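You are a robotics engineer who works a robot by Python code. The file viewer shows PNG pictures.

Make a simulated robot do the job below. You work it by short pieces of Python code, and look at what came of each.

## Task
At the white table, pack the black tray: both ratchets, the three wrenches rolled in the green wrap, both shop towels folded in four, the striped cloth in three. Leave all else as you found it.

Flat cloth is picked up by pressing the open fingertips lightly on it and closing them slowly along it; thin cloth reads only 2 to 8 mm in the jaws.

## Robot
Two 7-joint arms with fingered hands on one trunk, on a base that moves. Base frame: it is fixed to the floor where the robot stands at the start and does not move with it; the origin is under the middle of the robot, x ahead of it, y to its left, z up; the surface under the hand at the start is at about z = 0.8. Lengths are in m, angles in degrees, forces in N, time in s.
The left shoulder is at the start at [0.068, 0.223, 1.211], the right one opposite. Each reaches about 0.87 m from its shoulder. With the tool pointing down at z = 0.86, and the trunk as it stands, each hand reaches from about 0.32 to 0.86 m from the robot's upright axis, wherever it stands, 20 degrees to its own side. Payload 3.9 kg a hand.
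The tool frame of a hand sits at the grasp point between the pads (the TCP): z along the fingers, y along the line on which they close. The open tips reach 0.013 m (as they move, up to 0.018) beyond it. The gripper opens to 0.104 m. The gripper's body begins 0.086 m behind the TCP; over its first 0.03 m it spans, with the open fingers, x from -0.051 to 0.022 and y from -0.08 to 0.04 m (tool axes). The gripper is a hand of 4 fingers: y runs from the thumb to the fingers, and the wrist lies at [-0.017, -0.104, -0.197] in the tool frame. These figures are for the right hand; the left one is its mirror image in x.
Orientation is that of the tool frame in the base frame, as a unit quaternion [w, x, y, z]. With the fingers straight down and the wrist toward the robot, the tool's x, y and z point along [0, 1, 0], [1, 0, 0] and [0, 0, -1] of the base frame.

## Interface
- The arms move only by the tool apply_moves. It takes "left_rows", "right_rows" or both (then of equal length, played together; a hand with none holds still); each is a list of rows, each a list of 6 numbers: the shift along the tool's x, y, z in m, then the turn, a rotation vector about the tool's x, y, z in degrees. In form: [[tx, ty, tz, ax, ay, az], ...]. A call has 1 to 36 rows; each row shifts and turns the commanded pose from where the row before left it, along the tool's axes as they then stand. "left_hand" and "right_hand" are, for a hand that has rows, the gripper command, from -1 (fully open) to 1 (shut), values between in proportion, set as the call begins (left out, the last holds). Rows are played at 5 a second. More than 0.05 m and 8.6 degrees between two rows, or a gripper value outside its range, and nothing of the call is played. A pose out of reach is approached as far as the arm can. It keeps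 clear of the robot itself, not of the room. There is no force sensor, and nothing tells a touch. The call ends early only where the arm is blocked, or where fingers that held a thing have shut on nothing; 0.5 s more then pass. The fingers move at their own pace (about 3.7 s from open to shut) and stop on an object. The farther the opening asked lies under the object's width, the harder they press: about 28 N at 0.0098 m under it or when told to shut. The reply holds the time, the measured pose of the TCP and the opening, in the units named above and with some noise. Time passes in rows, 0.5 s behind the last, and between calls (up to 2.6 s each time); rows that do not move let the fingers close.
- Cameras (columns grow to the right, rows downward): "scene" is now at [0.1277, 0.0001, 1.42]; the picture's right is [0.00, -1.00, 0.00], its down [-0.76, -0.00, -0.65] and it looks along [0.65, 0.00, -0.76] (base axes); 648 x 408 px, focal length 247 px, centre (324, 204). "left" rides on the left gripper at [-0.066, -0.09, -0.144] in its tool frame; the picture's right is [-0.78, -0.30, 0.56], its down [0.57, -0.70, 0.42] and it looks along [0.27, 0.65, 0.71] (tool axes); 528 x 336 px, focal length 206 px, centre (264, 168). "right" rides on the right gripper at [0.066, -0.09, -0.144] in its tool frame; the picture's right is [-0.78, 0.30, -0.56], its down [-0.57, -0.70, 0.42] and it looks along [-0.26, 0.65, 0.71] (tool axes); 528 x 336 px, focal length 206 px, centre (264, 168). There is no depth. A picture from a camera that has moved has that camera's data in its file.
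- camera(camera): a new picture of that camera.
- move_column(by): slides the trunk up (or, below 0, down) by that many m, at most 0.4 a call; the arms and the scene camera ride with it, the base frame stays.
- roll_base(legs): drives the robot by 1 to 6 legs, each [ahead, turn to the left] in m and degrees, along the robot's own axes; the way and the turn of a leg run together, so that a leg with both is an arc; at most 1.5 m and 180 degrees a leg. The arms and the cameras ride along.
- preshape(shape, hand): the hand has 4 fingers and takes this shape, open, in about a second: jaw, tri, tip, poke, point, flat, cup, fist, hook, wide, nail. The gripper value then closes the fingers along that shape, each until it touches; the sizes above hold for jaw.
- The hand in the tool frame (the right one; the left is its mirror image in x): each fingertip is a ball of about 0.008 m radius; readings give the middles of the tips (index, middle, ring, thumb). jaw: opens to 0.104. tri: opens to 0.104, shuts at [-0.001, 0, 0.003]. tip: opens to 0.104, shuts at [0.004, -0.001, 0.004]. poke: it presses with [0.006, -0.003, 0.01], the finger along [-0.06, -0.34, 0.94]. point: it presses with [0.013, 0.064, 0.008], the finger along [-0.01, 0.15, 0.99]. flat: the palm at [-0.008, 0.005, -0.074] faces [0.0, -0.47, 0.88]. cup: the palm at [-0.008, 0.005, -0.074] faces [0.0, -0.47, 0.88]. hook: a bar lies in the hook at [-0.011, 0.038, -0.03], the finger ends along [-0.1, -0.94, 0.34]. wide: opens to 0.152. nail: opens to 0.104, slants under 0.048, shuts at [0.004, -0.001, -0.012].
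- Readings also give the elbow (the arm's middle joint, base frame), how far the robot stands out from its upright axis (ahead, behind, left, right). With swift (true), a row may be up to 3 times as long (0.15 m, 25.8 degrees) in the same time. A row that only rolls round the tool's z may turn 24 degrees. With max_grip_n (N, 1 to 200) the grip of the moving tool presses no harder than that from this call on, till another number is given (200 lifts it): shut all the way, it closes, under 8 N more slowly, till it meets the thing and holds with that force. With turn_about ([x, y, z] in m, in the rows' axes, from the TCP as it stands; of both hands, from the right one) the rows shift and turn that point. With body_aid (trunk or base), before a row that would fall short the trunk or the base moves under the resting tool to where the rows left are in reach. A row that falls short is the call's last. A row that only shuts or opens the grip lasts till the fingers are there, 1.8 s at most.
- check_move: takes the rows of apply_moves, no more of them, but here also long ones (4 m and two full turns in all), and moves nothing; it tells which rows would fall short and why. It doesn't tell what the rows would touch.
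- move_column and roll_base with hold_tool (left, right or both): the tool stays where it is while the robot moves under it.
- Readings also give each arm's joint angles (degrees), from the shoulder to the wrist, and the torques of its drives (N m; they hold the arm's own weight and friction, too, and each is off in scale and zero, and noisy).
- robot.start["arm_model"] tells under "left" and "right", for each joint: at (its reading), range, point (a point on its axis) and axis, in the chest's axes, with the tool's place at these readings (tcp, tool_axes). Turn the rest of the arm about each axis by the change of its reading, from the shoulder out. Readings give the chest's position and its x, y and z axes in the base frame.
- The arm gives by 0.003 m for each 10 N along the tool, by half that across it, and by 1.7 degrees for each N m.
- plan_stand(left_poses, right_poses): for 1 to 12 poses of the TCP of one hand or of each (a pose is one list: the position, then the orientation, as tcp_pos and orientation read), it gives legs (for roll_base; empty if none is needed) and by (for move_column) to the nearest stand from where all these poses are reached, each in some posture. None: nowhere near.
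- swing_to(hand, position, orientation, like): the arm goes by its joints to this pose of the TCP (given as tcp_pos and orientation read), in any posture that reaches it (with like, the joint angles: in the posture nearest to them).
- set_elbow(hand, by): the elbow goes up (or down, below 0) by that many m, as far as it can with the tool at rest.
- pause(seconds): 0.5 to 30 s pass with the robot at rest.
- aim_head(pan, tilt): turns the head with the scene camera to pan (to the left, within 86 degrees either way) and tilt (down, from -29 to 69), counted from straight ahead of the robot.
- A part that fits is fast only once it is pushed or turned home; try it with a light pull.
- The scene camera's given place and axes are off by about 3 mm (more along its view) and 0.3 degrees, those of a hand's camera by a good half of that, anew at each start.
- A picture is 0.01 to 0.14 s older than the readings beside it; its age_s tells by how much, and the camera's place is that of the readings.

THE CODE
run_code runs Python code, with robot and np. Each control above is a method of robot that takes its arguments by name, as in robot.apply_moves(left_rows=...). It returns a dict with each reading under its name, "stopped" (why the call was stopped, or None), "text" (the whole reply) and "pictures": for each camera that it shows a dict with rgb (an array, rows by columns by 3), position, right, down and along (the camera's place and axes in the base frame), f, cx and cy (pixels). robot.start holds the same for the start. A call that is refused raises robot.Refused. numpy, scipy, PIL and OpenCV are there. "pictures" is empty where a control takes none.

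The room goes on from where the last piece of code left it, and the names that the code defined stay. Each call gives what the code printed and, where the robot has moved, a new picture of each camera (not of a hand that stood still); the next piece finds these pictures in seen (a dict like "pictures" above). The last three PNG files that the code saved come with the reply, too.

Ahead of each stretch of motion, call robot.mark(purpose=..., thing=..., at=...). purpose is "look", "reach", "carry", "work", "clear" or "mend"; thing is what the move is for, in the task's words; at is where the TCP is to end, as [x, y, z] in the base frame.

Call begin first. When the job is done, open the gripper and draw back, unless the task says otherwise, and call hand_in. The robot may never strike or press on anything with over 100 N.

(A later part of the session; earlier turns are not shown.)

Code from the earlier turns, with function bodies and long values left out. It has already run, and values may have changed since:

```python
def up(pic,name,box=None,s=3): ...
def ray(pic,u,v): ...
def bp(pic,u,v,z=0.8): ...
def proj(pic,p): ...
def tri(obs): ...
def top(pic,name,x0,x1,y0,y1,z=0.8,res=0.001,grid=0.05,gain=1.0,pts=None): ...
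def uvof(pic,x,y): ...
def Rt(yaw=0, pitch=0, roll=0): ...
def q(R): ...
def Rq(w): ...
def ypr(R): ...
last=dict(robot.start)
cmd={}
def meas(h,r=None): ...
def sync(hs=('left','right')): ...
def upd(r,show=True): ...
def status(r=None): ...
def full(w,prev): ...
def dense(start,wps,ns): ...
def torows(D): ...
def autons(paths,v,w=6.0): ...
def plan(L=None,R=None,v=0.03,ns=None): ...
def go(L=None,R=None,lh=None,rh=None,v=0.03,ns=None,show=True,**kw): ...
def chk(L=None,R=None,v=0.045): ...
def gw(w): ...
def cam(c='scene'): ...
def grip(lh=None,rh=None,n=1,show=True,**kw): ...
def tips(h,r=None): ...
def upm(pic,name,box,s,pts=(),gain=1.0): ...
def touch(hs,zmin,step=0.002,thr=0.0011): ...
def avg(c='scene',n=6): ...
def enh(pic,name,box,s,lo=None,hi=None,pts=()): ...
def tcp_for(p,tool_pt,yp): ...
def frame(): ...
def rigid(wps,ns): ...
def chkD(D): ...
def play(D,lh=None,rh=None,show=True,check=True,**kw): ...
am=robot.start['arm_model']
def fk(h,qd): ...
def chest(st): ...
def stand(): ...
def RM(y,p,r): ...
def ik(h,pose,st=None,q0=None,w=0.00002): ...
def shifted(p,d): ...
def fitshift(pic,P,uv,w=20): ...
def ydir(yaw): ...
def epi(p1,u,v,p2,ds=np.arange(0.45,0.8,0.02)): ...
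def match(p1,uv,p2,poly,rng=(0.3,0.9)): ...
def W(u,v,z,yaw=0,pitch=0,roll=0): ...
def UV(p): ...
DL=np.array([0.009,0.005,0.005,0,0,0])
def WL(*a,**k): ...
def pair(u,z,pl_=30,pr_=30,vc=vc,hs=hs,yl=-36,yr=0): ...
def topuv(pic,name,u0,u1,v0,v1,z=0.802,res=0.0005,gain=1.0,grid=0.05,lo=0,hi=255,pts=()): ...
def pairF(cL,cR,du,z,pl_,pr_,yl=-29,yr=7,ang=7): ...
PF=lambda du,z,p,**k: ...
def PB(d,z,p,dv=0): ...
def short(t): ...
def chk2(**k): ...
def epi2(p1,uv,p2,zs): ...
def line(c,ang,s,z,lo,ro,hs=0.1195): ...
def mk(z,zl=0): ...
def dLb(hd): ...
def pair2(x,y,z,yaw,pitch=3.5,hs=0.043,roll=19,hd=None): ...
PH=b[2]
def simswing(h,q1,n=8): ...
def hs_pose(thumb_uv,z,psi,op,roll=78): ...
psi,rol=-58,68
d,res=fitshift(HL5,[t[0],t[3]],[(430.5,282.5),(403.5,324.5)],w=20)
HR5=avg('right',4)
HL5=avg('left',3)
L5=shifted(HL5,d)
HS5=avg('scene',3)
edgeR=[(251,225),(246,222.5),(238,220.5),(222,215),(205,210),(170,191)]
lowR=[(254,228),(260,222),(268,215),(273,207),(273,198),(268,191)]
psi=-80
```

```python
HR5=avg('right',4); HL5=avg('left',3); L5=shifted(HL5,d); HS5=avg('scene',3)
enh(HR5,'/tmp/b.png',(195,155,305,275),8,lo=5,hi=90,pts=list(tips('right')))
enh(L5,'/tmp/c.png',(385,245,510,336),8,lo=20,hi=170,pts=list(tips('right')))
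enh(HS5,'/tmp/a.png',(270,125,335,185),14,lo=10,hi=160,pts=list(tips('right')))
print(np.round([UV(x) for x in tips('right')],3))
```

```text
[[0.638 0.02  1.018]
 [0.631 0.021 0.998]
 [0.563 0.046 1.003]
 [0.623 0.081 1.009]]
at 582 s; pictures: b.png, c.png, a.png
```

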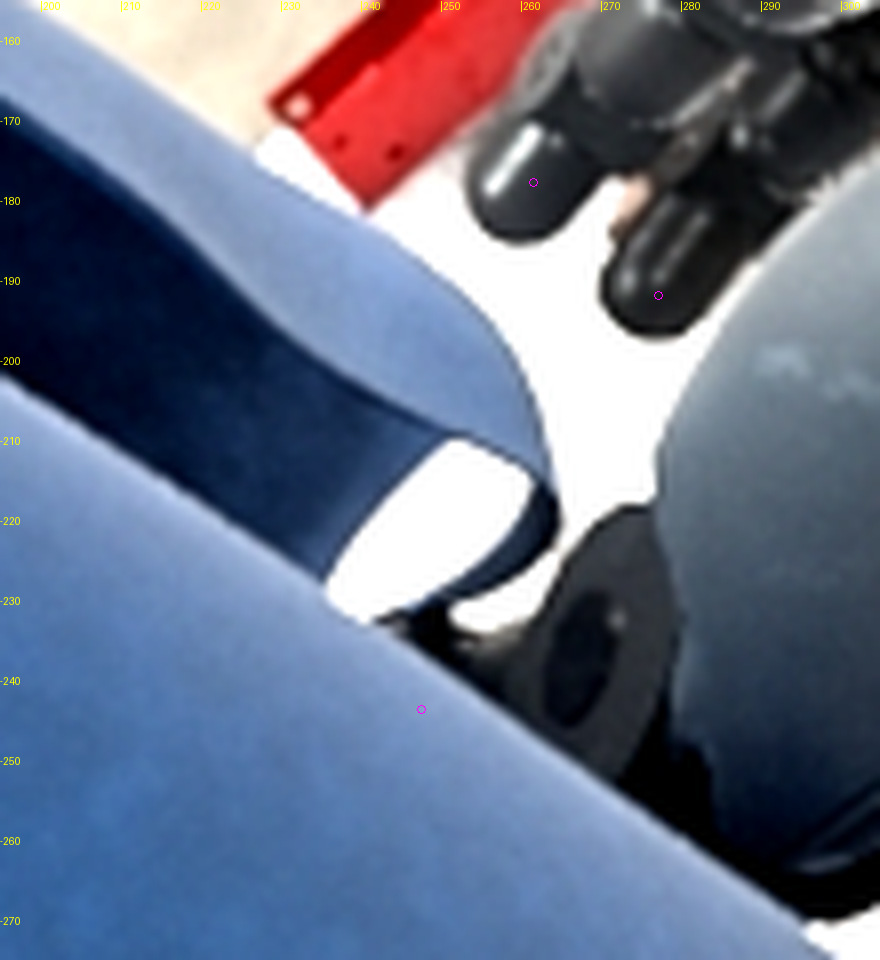

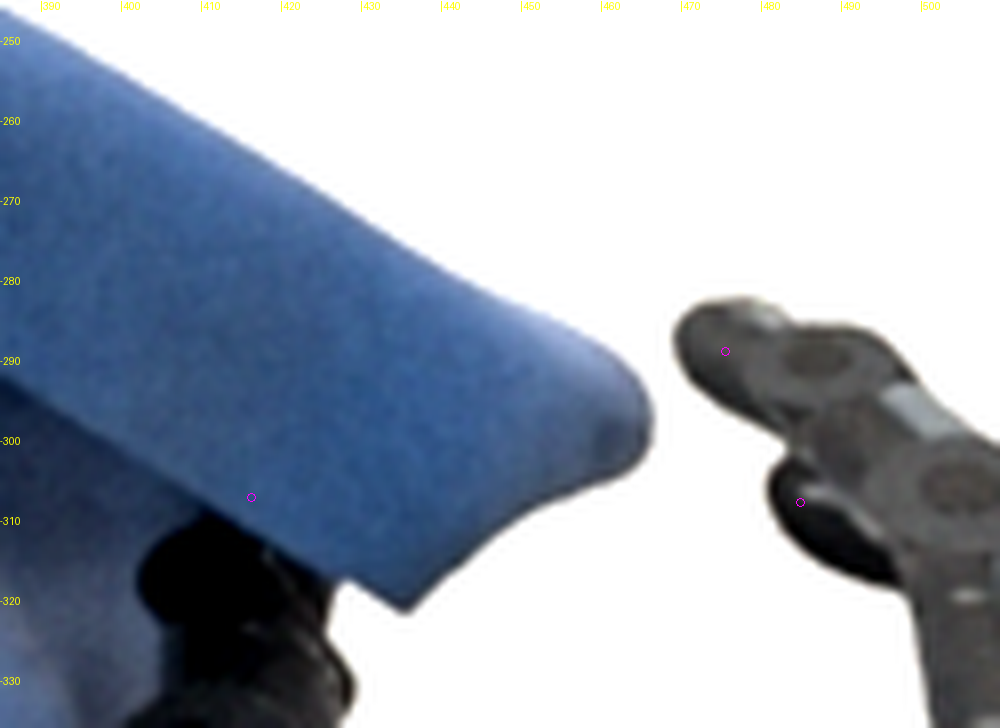

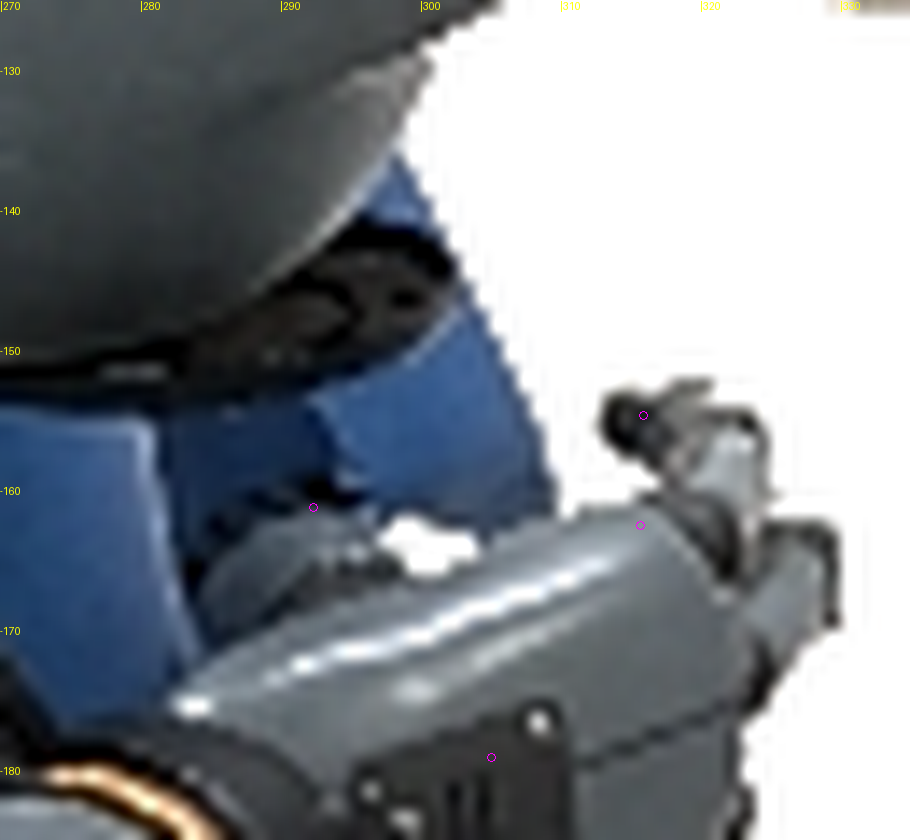

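```python
robot.mark(purpose='work',thing='pinch the second corner of the blue shop towel',at=[float(x) for x in hs_pose((0.625,0.072),1.016,psi,0.0,rol)[:3]])
Pc=hs_pose((0.626,0.072),1.017,psi,0.0,rol)
r=go(R=[Pc,Pc],ns=[7,4],rh=1.0)
ft=np.array(last['right_fingertips']); print(ft, ft[0,1]-ft[3,1])
HR6=avg('right',4); HL6=avg('left',3); L6=shifted(HL6,d)
enh(HR6,'/tmp/b.png',(195,155,305,275),8,lo=5,hi=90,pts=list(tips('right')))
enh(L6,'/tmp/c.png',(385,245,510,336),8,lo=20,hi=170)
```

```text
left pos [0.6317 0.2329 1.2445] ypr [39.7 35.2 -0.1] err mm [ 0.6  1.7 -0.5] w 0.0017 tri q [83, 59, -64, 127, 28, -110, 94]
right pos [0.6909 0.1924 1.0165] ypr [-64.2   0.1  67.8] err mm [-0.2 -0.3 -0.5] w 0.0 tri q [41, -2, -56, 77, -41, -99, 161]
t 585.1 base [0.1045, -0.0388, 15.7] chest z 1.2097
[[ 0.0071  0.0027  0.0043]
 [-0.0111  0.0031  0.0042]
 [-0.0306 -0.0059 -0.0579]
 [-0.0004 -0.0084  0.0033]] 0.011099999999999999
at 586 s; pictures: scene, right, b.png, c.png
```

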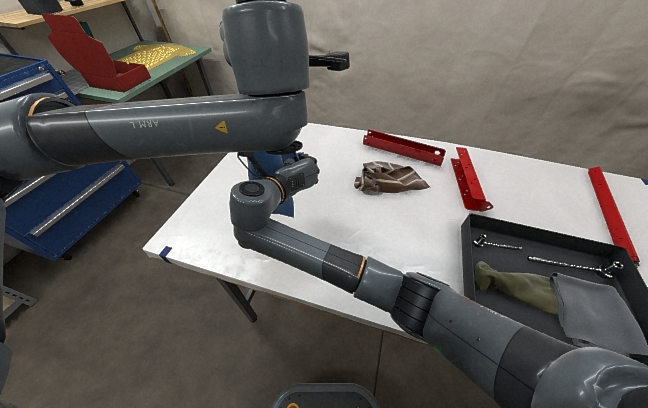

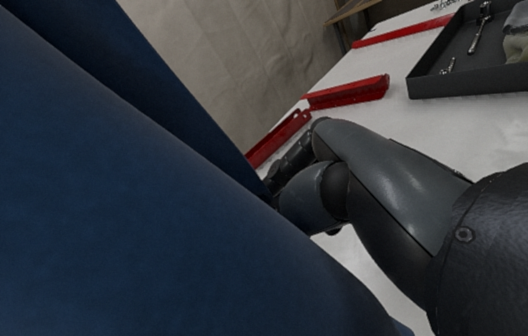

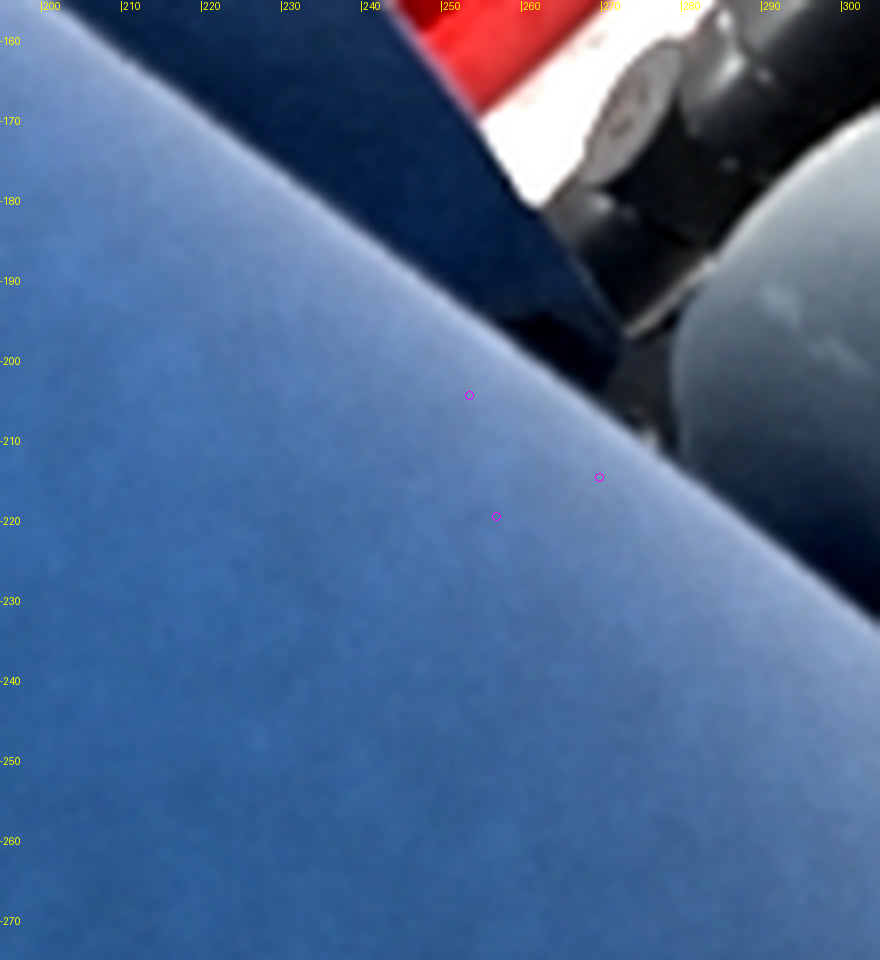

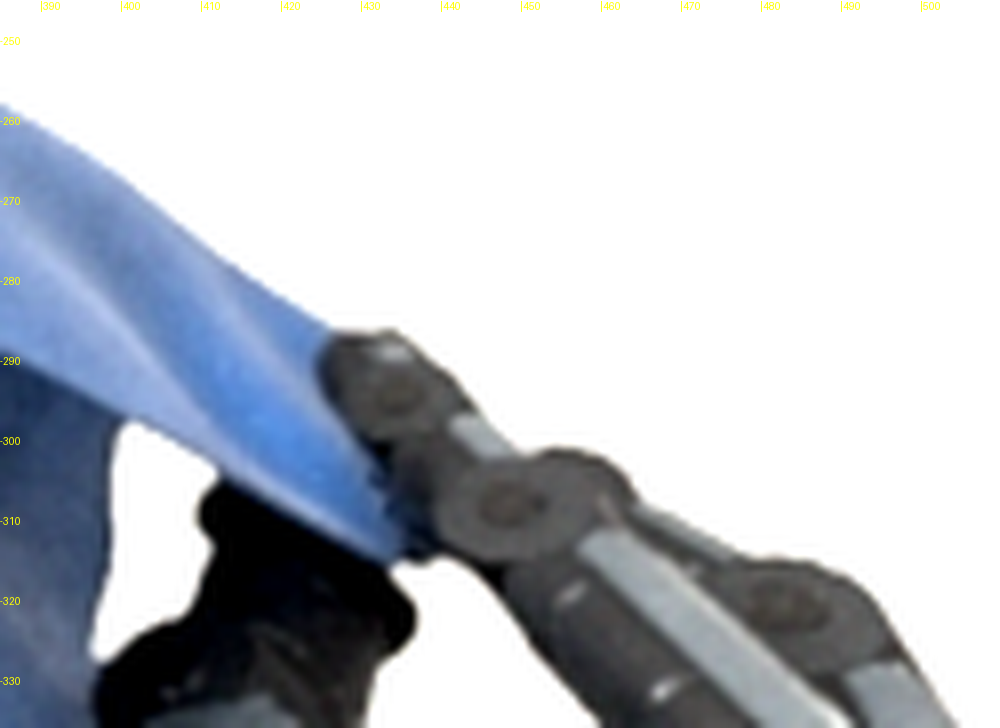

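```python
def best(h,P,st):
    out=[]
    for q0 in ([30,60,-40,100,60,-50,0],[30,30,-20,100,0,-70,0],[50,70,-50,90,110,-50,-60],[20,40,-10,90,60,-70,-60]):
        out.append(ik(h,P,st,q0))
    out.sort(key=lambda s:(s[1]>1, -min(np.min(np.array(s[0])-np.array(am[h]['range'])[:,0]),np.min(np.array(am[h]['range'])[:,1]-np.array(s[0])))))
    return out[0]
st=stand()
print('pick opp', best('left',W(0.46,0,0.82,-90,3,-4),st),best('right',W(0.545,0,0.82,90,3,-4),st))
for hd in (-10,-20,-30):
    s2=[st[0],st[1],hd,1.21]
    for y,z in ((-0.33,0.96),(-0.45,0.85)):
        print(hd,y,'Lnear',best('left',[0.51,y,z,-90,3,-4],s2),best('right',[0.596,y,z,90,3,-4],s2))
        print(hd,y,'Lfar ',best('left',[0.596,y,z,-90,3,4],s2),best('right',[0.51,y,z,90,3,4],s2))
```

```text
pick opp ([35, 41, -53, 107, 77, -60, -34], 0.0, [0.25, 0.39, 1.04]) ([41, 35, -52, 94, 77, -58, -43], 0.0, [0.47, -0.29, 1.04])
-10 -0.33 Lnear ([66, 20, -66, 100, 66, -57, 10], 0.0, [0.5, 0.13, 1.11]) ([51, 72, -49, 102, 119, -69, -69], 0.0, [0.26, -0.54, 1.19])
-10 -0.33 Lfar  ([70, 20, -67, 89, 68, -54, -1], 0.0, [0.5, 0.12, 1.14]) ([46, 84, -48, 115, 126, -69, -66], 0.0, [0.21, -0.56, 1.22])
-10 -0.45 Lnear ([71, -10, -75, 55, 73, -42, -5], 0.0, [0.44, -0.0, 1.11]) ([44, 66, -50, 77, 119, -75, -93], 0.0, [0.26, -0.53, 1.14])
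-10 -0.45 Lfar  ([81, -22, -72, 22, 90, -39, -31], 0.6, [0.4, -0.06, 1.14]) ([37, 77, -51, 91, 124, -75, -89], 0.0, [0.21, -0.55, 1.17])
-20 -0.33 Lnear ([52, 27, -56, 109, 58, -66, 11], 0.0, [0.51, 0.13, 1.07]) ([61, 55, -55, 92, 115, -74, -69], 0.0, [0.26, -0.52, 1.17])
-20 -0.33 Lfar  ([56, 28, -55, 99, 58, -63, 1], 0.0, [0.52, 0.12, 1.09]) ([56, 66, -53, 107, 120, -75, -63], 0.0, [0.21, -0.55, 1.18])
-20 -0.45 Lnear ([61, 5, -69, 71, 59, -47, 5], 0.0, [0.48, 0.01, 1.07]) ([55, 49, -54, 65, 113, -80, -94], 0.0, [0.26, -0.51, 1.13])
-20 -0.45 Lfar  ([67, 4, -71, 58, 65, -41, -5], 0.0, [0.49, -0.01, 1.1]) ([48, 61, -55, 83, 117, -81, -87], 0.0, [0.2, -0.54, 1.14])
-30 -0.33 Lnear ([27, 11, -31, 115, 38, -89, -3], 0.0, [0.43, 0.06, 0.97]) ([69, 38, -58, 80, 113, -78, -72], 0.0, [0.25, -0.5, 1.16])
-30 -0.33 Lfar  ([48, 41, -49, 110, 57, -63, 6], 0.0, [0.55, 0.13, 1.08]) ([64, 50, -58, 97, 117, -80, -64], 0.0, [0.2, -0.53, 1.17])
-30 -0.45 Lnear ([52, 18, -63, 84, 51, -51, 11], 0.0, [0.51, 0.01, 1.05]) ([65, 28, -56, 45, 109, -85, -100], 0.0, [0.27, -0.46, 1.13])
-30 -0.45 Lfar  ([57, 19, -64, 74, 54, -46, 2], 0.0, [0.52, 0.01, 1.07]) ([58, 44, -59, 71, 113, -85, -89], 0.0, [0.2, -0.51, 1.13])
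at 586 s; pictures: none, as the robot has not moved
```

```python
def level(Mf,sepf,lo,ro,n=6,az_f=90):
    l0=np.r_[UV(cmd['left']-DL),cmd['left'][3]-PH,cmd['left'][4:]]; r0=np.r_[UV(cmd['right']),cmd['right'][3]-PH,cmd['right'][4:]]
    M0=(l0[:3]+r0[:3])/2; s0=l0[:3]-r0[:3]; d0=np.linalg.norm(s0); e0=s0/d0
    e1=np.array([np.cos(np.radians(az_f)),np.sin(np.radians(az_f)),0]); om=np.arccos(e0@e1)
    Ls=[];Rs=[]
    for t in np.linspace(0,1,n+1)[1:]:
        e=(np.sin((1-t)*om)*e0+np.sin(t*om)*e1)/np.sin(om); dd=d0+(sepf-d0)*t-0.01*np.sin(np.pi*t)
        M=M0+(np.array(Mf)-M0)*t
        Ls.append(WL(*(M+e*dd/2),*(l0[3:]+(np.array(lo)-l0[3:])*t))); Rs.append(W(*(M-e*dd/2),*(r0[3:]+(np.array(ro)-r0[3:])*t)))
    return Ls,Rs,d0
Ls,Rs,d0=level((0.50,0.0,1.14),0.236,(-40,20,0),(0,25,0)); print(d0)
print(chk2(L=Ls,R=Rs))
robot.mark(purpose='work',thing='spread the blue shop towel between both hands',at=[float(x) for x in Rs[-1][:3]])
r=go(L=Ls,R=Rs,v=0.018)
for h in ('left','right'):
    ft=np.array(last[h+'_fingertips']); print(h,ft[0,1]-ft[3,1],last[h+'_elbow'])
```

```text
0.23582013591138062
every row is in reach
left pos [0.5631 0.215  1.145 ] ypr [-24.1  20.1  -0.1] err mm [ 0.2 -0.1  0. ] w 0.0014 tri q [48, 96, -37, 142, 72, -36, 37]
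right pos [ 0.6173 -0.0172  1.1399] ypr [16.  24.7 -0.2] err mm [-0.5 -0.1 -0.1] w 0.0 tri q [30, 31, -30, 144, 2, -105, 48]
t 590.2 base [0.1045, -0.0388, 15.7] chest z 1.2097
left 0.013600000000000001 [0.1189, 0.4841, 1.2689]
right 0.0103 [0.4328, -0.302, 1.007]
at 591 s; pictures: scene, right, left
```

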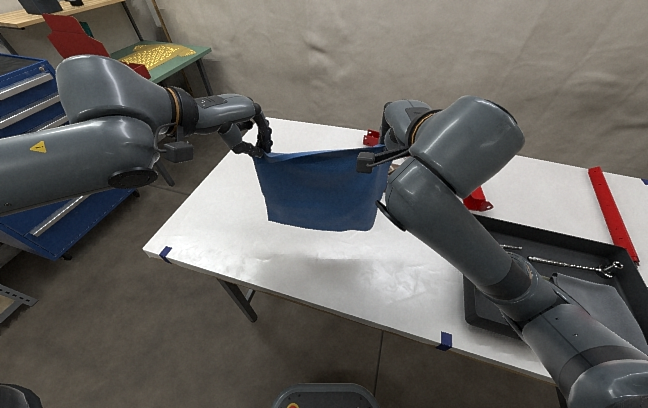

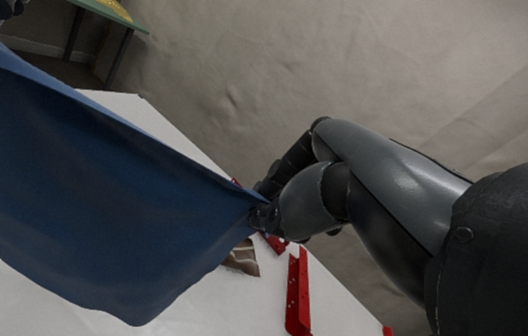

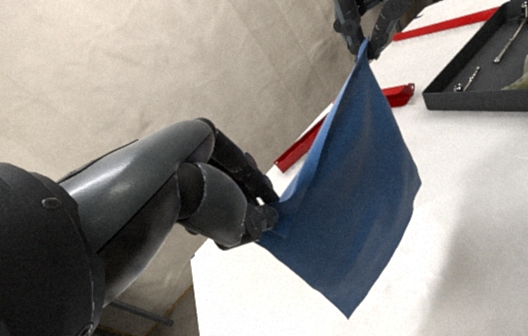

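```python
HS7=avg('scene',3); HR7=avg('right',3); HL7=avg('left',3)
upm(HS7,'/tmp/a.png',(200,60,450,280),4,gain=1.5)
upm(HR7,'/tmp/b.png',(0,100,330,336),3,gain=2.0)
upm(HL7,'/tmp/c.png',(200,100,528,336),3,gain=1.4)
```

```text
at 592 s; pictures: a.png, b.png, c.png
```

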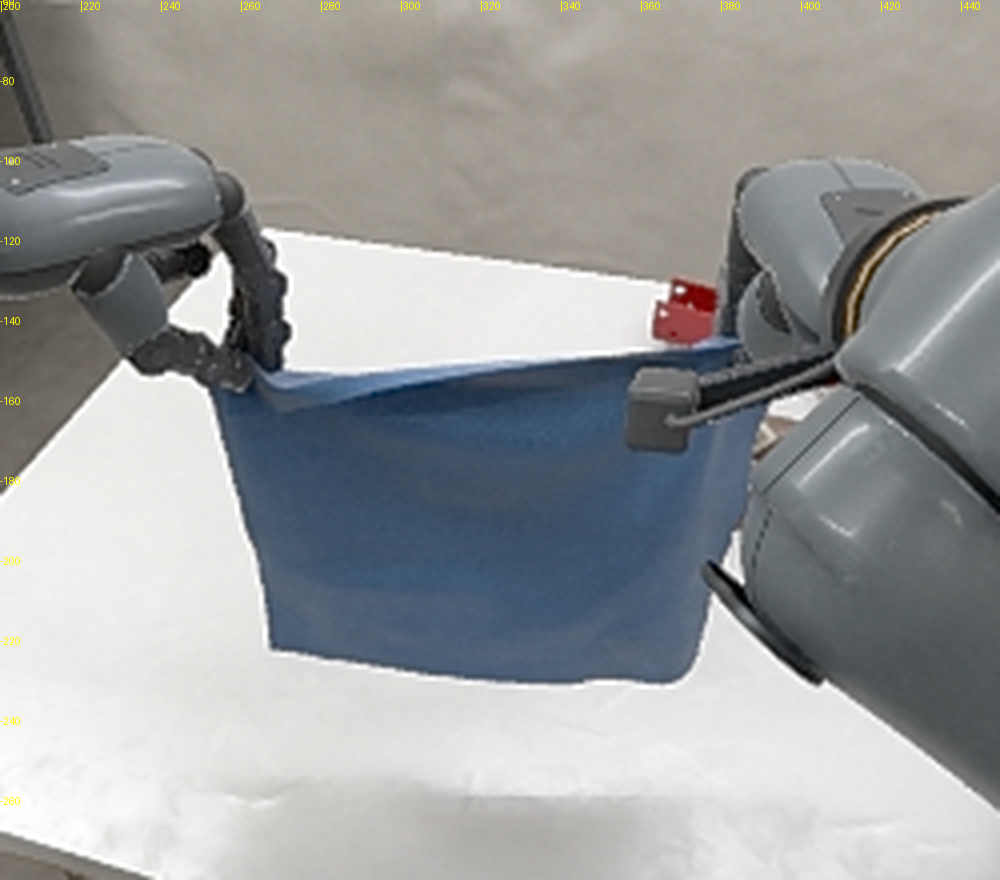

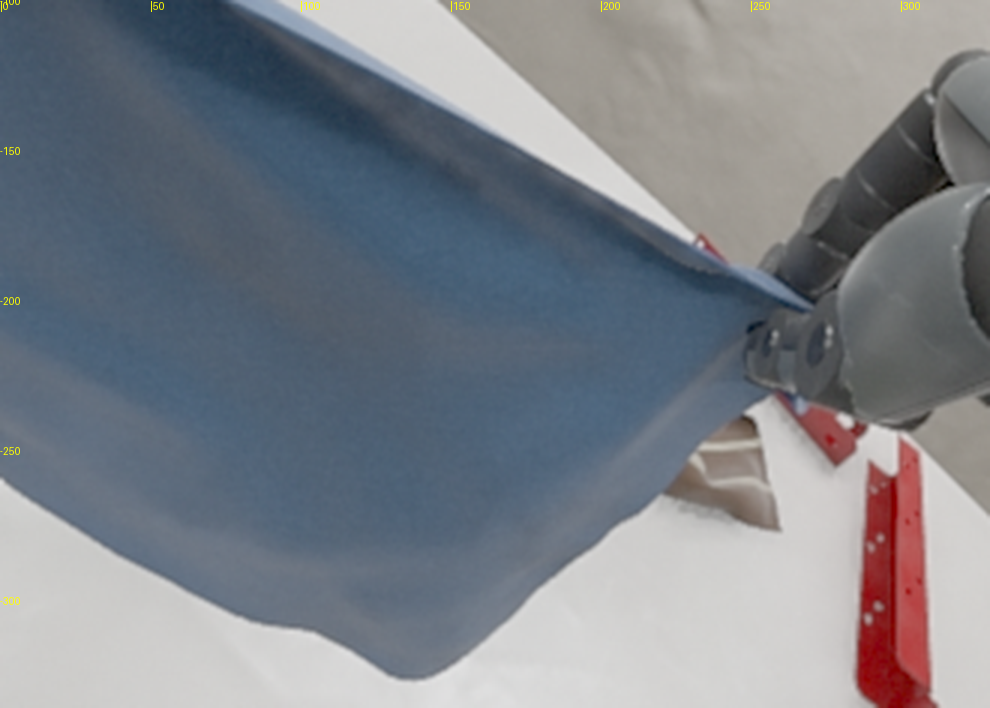

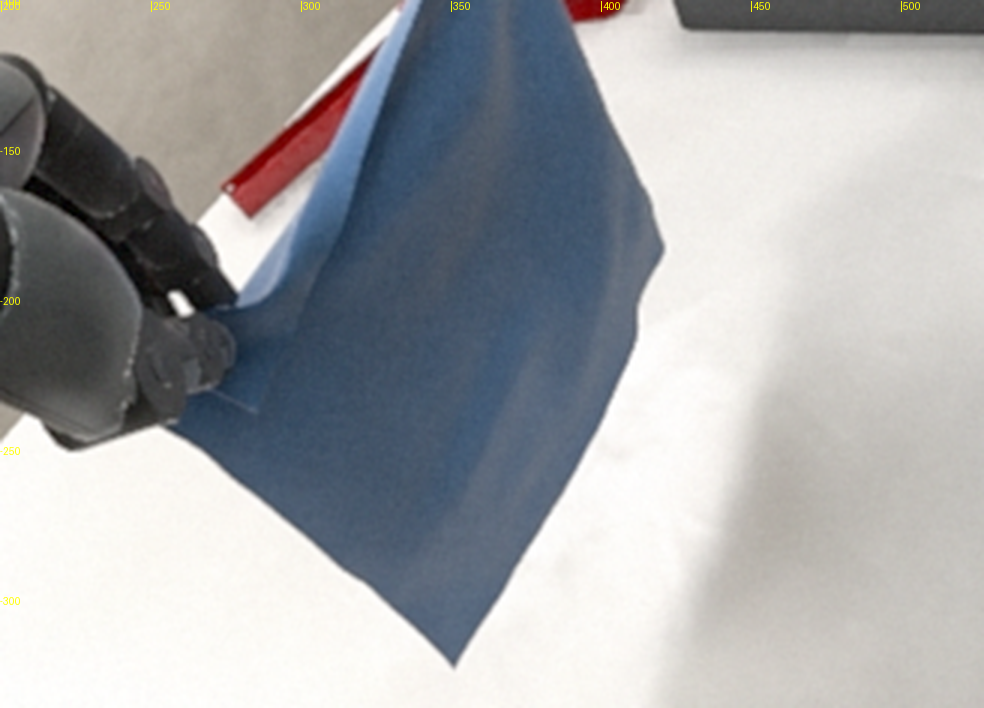

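```python
Lh=shifted(HL7,-DL[:3])
for n,obs in [('D',[(HS7,267,222),(Lh,351,321)]),('E',[(HS7,372,228),(Lh,421,183),(HR7,140,326)]),('notch',[(HS7,349,229),(Lh,412,201),(HR7,100,309)])]:
    p_,e_=tri(obs); print(n,np.round(UV(p_),3),e_)
print(UV(meas('left')[:3]-DL[:3]),UV(meas('right')))
enh(HR7,'/tmp/b.png',(60,240,230,336),6,lo=10,hi=90)
enh(HL7,'/tmp/c.png',(320,0,450,230),4.5,lo=20,hi=160)
```

```text
D [0.528 0.154 0.878] [array([ 0.5, -0.6]), array([0.8, 1.7])]
E [ 0.511 -0.126  0.863] [array([-2. ,  1.6]), array([-0.4, -1.5]), array([ 3.5, -1.4])]
notch [ 0.502 -0.065  0.884] [array([-0.4, -0.8]), array([2. , 1.1]), array([ 1.9, -0.4])]
[0.5002 0.1179 1.14  ] [ 0.4995 -0.118   1.1399]
at 592 s; pictures: b.png, c.png
```

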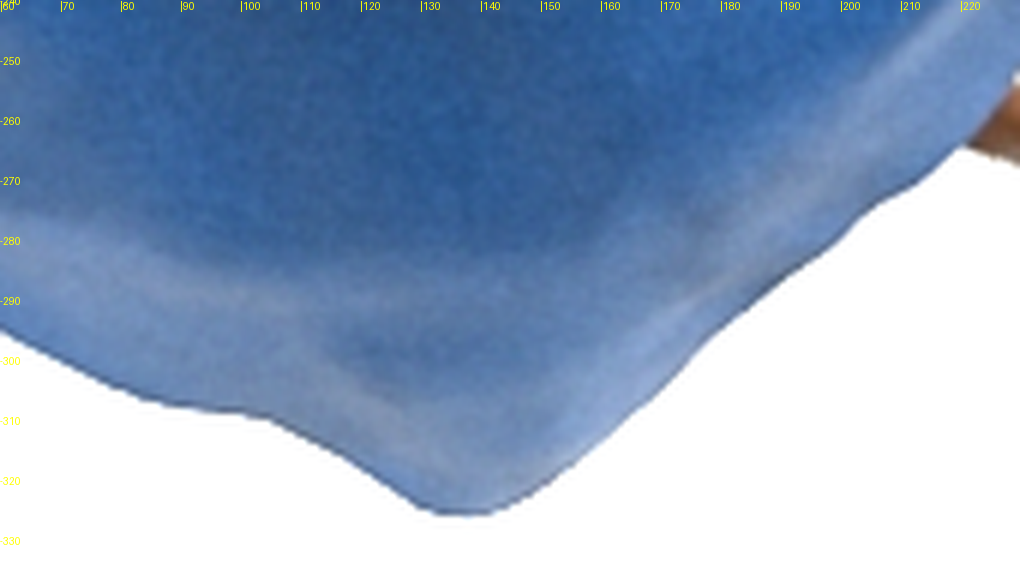

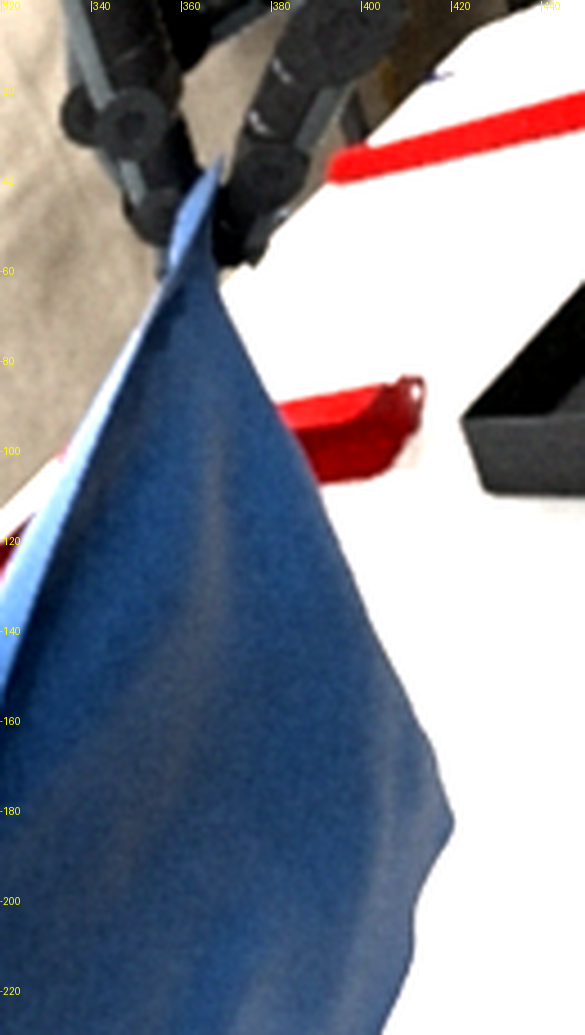

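```python
def two(u,z,pl_,pr_,hs=0.118,yl=-40,yr=0,v=0.0,dzr=0.006,dur=0.0):
    return WL(u,v+hs,z,yl,pl_,0),W(u+dur,v-hs,z+dzr,yr,pr_,0)
wp=[(0.475,1.10,15,15),(0.475,1.07,12,10),(0.52,1.055,10,8),(0.57,1.025,8,5),(0.62,0.98,6,5),(0.665,0.94,6,5),(0.645,0.928,10,10)]
Ls,Rs=zip(*[two(*w) for w in wp]); Ls=list(Ls);Rs=list(Rs)
print(chk2(L=Ls,R=Rs))
robot.mark(purpose='work',thing='fold the blue shop towel in half: lay the lower half',at=[float(x) for x in Rs[-1][:3]])
r=go(L=Ls,R=Rs,v=0.016)
FS=avg('scene',3); FR=avg('right',3); FL=avg('left',3)
topuv(FS,'/tmp/a.png',0.38,0.74,-0.22,0.22,z=0.803,res=0.0005)
```

```text
every row is in reach
left pos [0.7026 0.2545 0.9322] ypr [-24.3  10.   -0.2] err mm [ 0.1  0.2 -0.8] w 0.0011 tri q [38, 47, -40, 100, 56, -51, 7]
right pos [0.7557 0.0225 0.9341] ypr [16.1  9.9 -0.3] err mm [-1.7  0.4  0.1] w 0.0 tri q [26, 20, -29, 102, 2, -76, 40]
t 597.1 base [0.1045, -0.0388, 15.7] chest z 1.2099
at 598 s; pictures: scene, right, left, a.png
```

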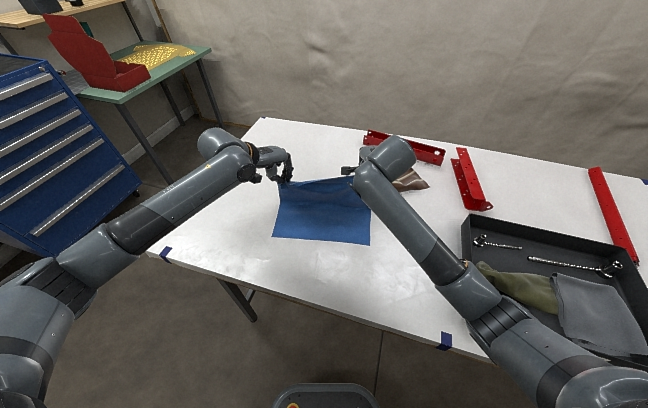

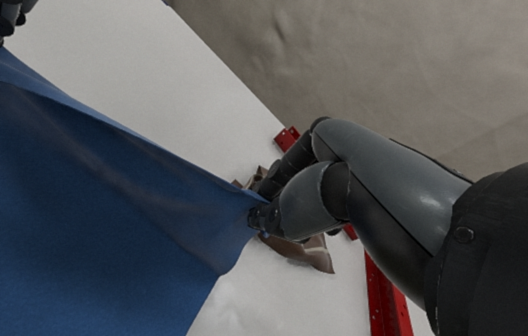

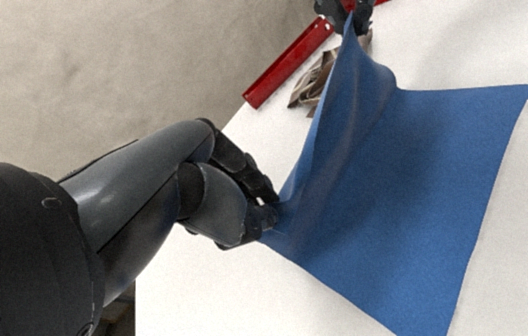

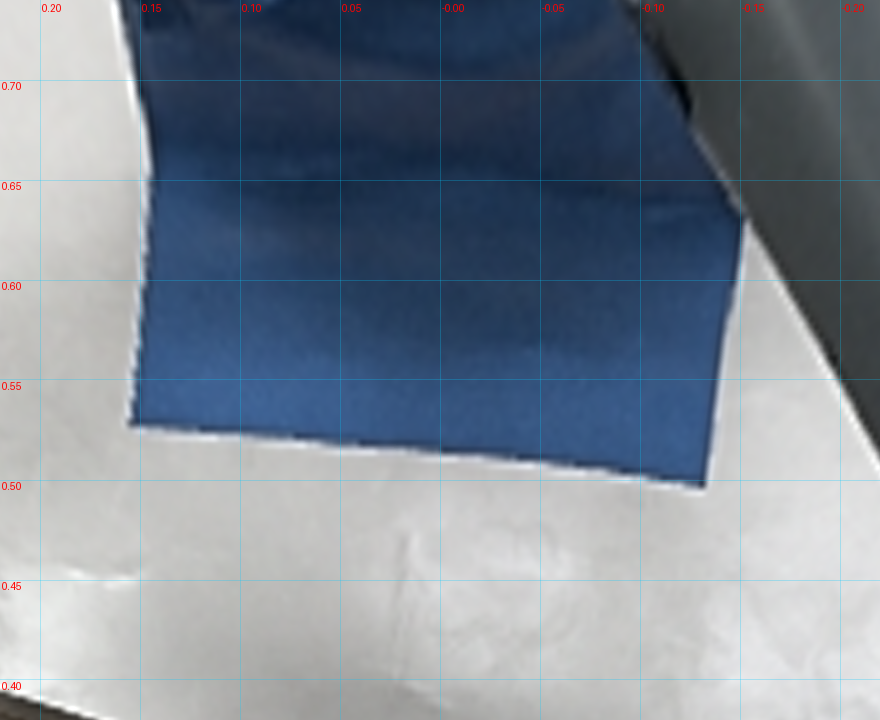

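```python
n_=np.array([0.9945,-0.1045]); fL=np.array([0.565,0.113]); fR=np.array([0.514,-0.119])
def ret(dL_,hL,dR_,hR,pl_,pr_):
    a=fL+dL_*n_; b=fR+dR_*n_
    return WL(a[0],a[1],0.812+hL,-48,pl_,0),W(b[0],b[1],0.815+hR,-6,pr_,0)
wp=[(0.080,0.085,0.105,0.105,14,22),(0.05,0.055,0.065,0.068,14,28),(0.022,0.032,0.028,0.036,12,30)]
Ls,Rs=zip(*[ret(*w) for w in wp]); Ls=list(Ls);Rs=list(Rs)
robot.mark(purpose='work',thing='fold the blue shop towel in half: bring corners onto corners',at=[float(x) for x in ret(0,0.004,0,0.004,8,30)[1][:3]])
r=go(L=Ls,R=Rs,v=0.012)
FS=avg('scene',3); FR=avg('right',3); FL=avg('left',3)
topuv(FS,'/tmp/a.png',0.42,0.74,-0.22,0.22,z=0.803,res=0.0005)
topuv(shifted(FL,-DL[:3]),'/tmp/b.png',0.42,0.74,-0.22,0.22,z=0.803,res=0.0005)
topuv(FR,'/tmp/c.png',0.42,0.74,-0.22,0.22,z=0.803,res=0.0005,gain=1.5)
```

```text
left pos [0.6488 0.2306 0.8482] ypr [-32.6  12.3   0.2] err mm [ 0.3 -1.  -0.8] w 0.0011 tri q [26, 48, -42, 104, 56, -41, -4]
right pos [ 0.6584 -0.0097  0.8511] ypr [10.2 29.7 -0.4] err mm [-0.7 -0.1  0.1] w 0.0 tri q [-4, 22, -39, 109, -44, -53, 67]
t 600.5 base [0.1045, -0.0388, 15.7] chest z 1.2096
at 601 s; pictures: scene, right, left, a.png, b.png, c.png
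```

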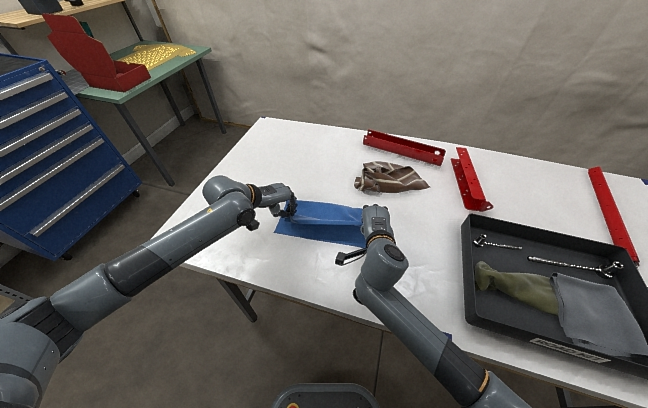

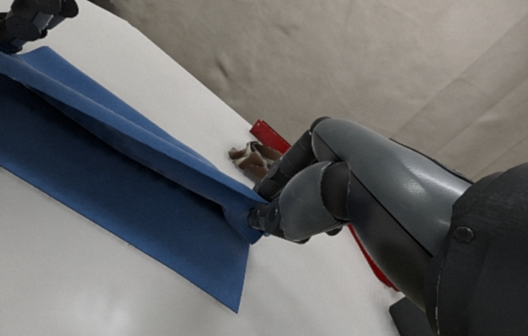

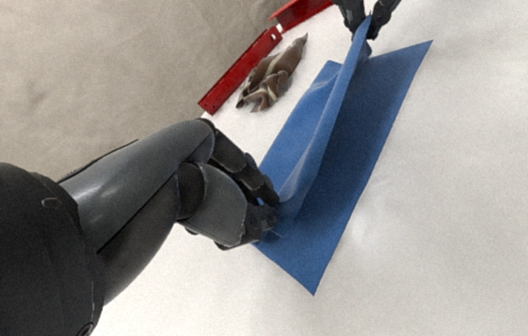

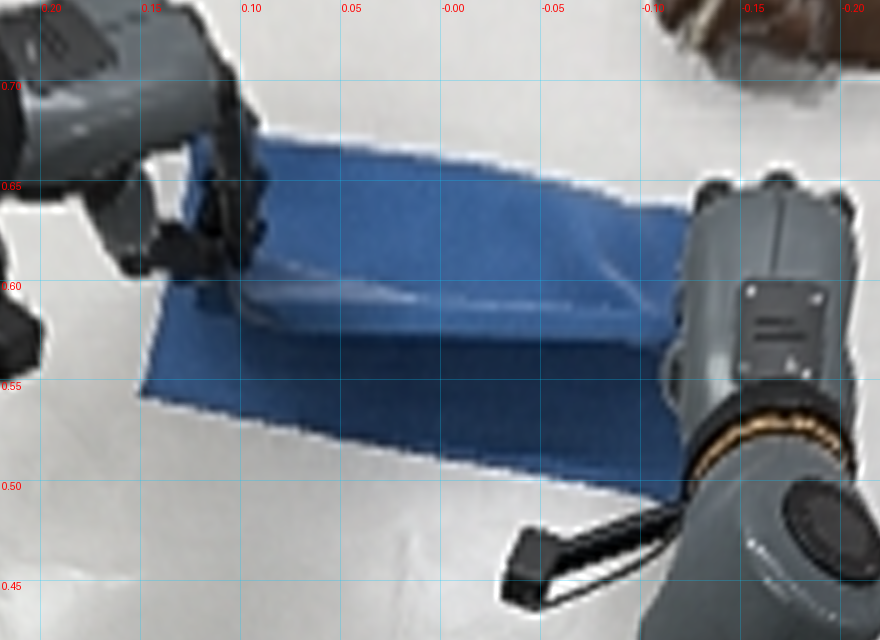

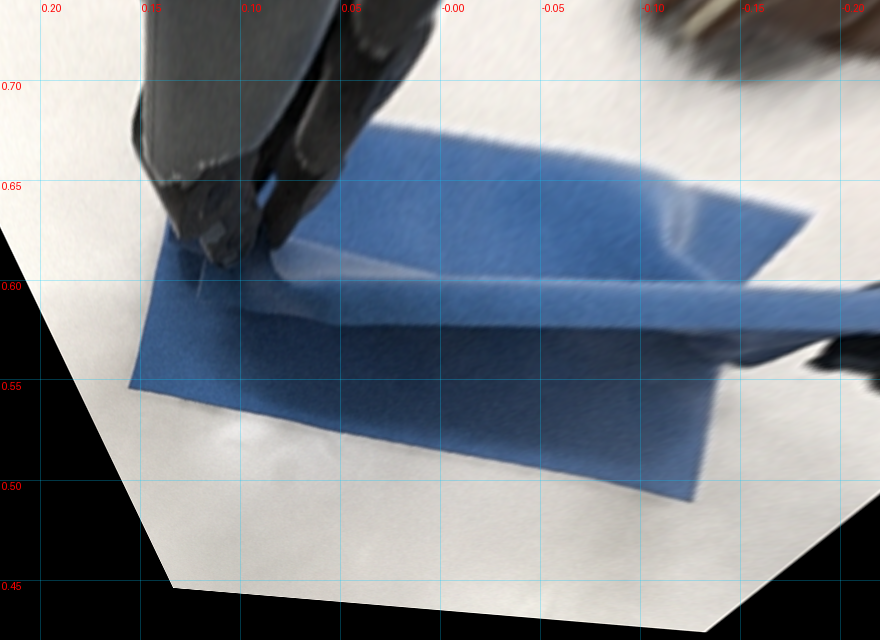

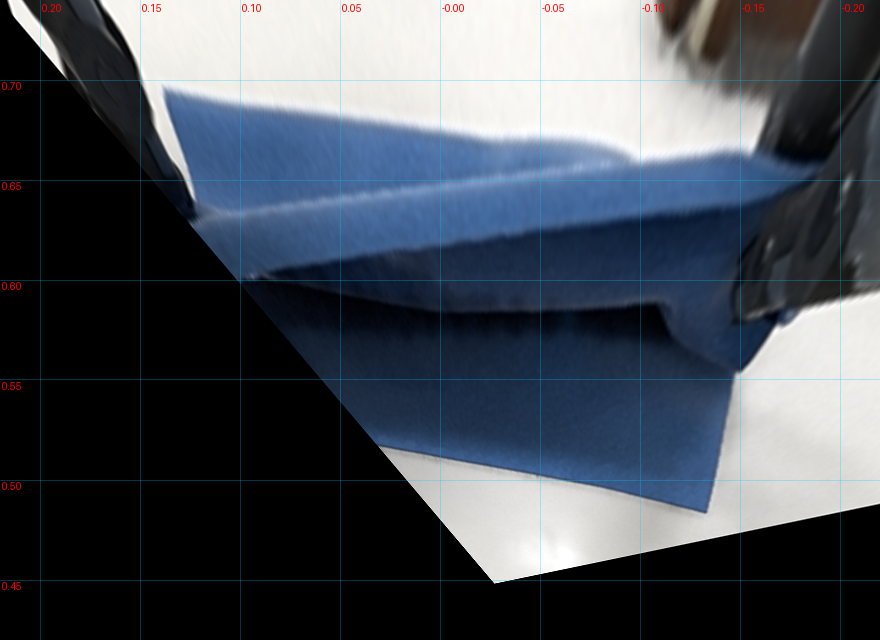

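```python
Ls=[WL(0.576,0.109,0.830,-52,10,0),WL(0.568,0.108,0.820,-55,6,0)]
Rs=[W(0.522,-0.120,0.836,-9,30,0),W(0.505,-0.119,0.823,-11,30,0)]
r=go(L=Ls,R=Rs,ns=[3,3])
FS=avg('scene',3); FR=avg('right',3); FL=avg('left',3)
topuv(FS,'/tmp/a.png',0.42,0.74,-0.22,0.22,z=0.803,res=0.0005)
upm(FL,'/tmp/b.png',(220,0,460,300),3.3,gain=1.4)
upm(FR,'/tmp/c.png',(0,30,330,300),3,gain=1.9)
```

```text
left pos [0.6309 0.2224 0.8243] ypr [-39.4   6.   -0.2] err mm [-0.2 -1.5 -0.7] w 0.0011 tri q [30, 48, -46, 102, 63, -45, -11]
right pos [ 0.622  -0.0175  0.8232] ypr [ 4.9 30.  -0.3] err mm [-0.9 -0.8  0.2] w 0.0 tri q [-10, 20, -42, 108, -55, -55, 76]
t 602.2 base [0.1045, -0.0388, 15.7] chest z 1.2098
at 602 s; pictures: scene, right, left, a.png, b.png, c.png
```

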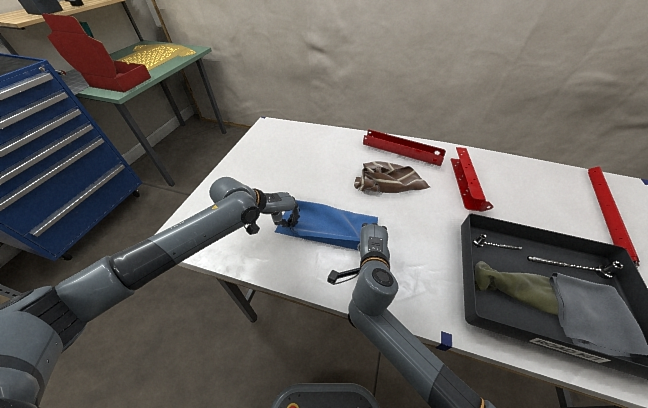

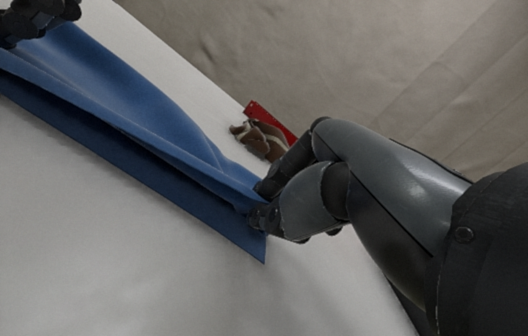

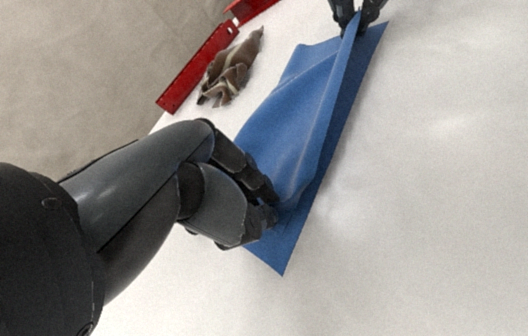

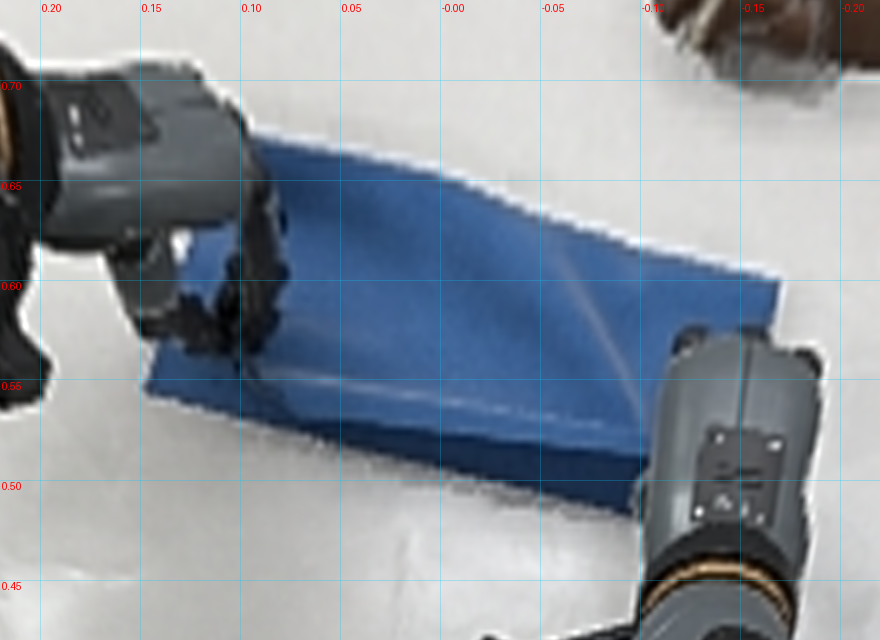

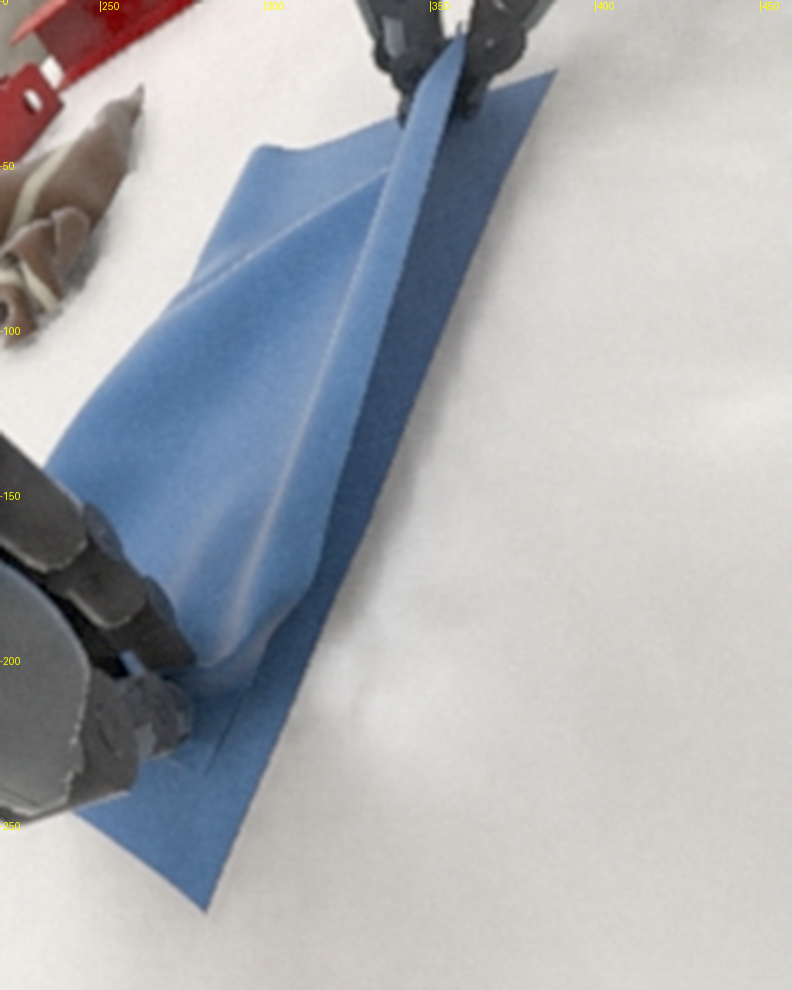

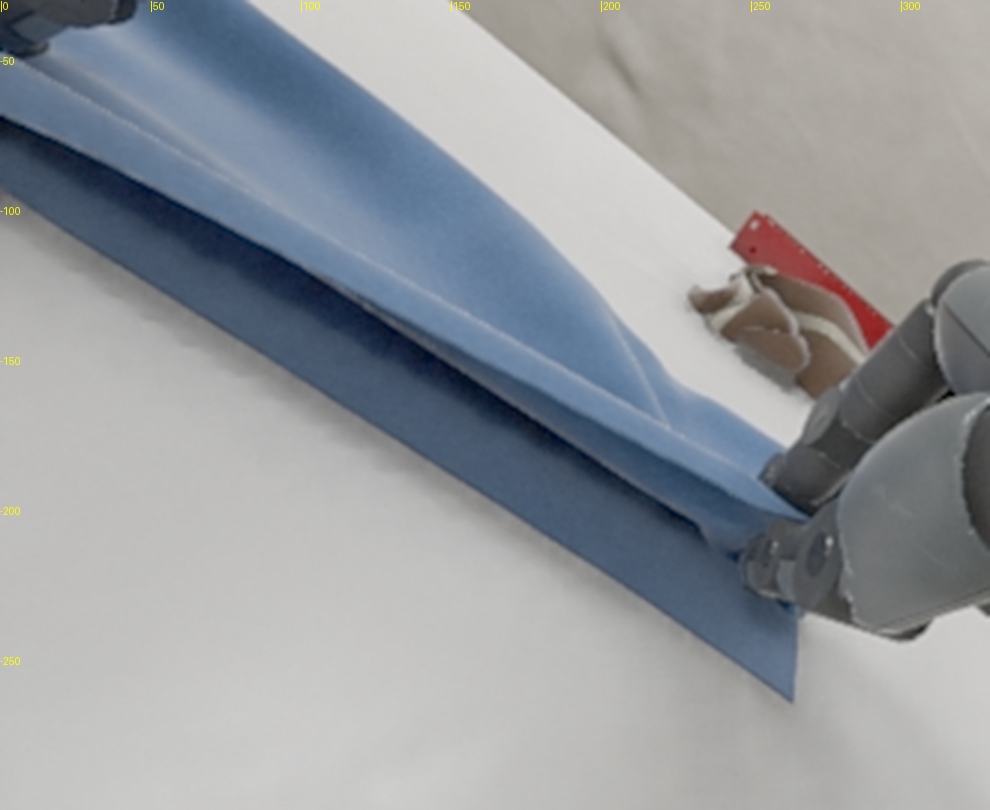

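```python
Lh=shifted(FL,-DL[:3])
print('tab',UV(bp(Lh,282,234,0.808)),'D',UV(bp(Lh,282,275,0.803)),'E',UV(bp(FR,264,263,0.803)),UV(bp(Lh,388,21,0.803)),'foldR',UV(bp(Lh,298,44,0.81)))
print(np.round([UV(x-DL[:3]) for x in tips('left')],3)); print(np.round([UV(x) for x in tips('right')],3))
enh(FL,'/tmp/b.png',(235,165,335,285),8,lo=20,hi=150)
enh(FR,'/tmp/c.png',(180,160,300,275),8,lo=10,hi=110)
```

```text
tab [0.5535 0.1237 0.808 ] D [0.5492 0.153  0.803 ] E [ 0.4697 -0.1315  0.803 ] [ 0.4759 -0.1266  0.803 ] foldR [ 0.5971 -0.1684  0.81  ]
[[0.565 0.097 0.816]
 [0.579 0.108 0.818]
 [0.585 0.134 0.883]
 [0.564 0.113 0.818]]
[[ 0.51  -0.113  0.821]
 [ 0.507 -0.131  0.821]
 [ 0.462 -0.142  0.876]
 [ 0.5   -0.12   0.818]]
at 602 s; pictures: b.png, c.png
```

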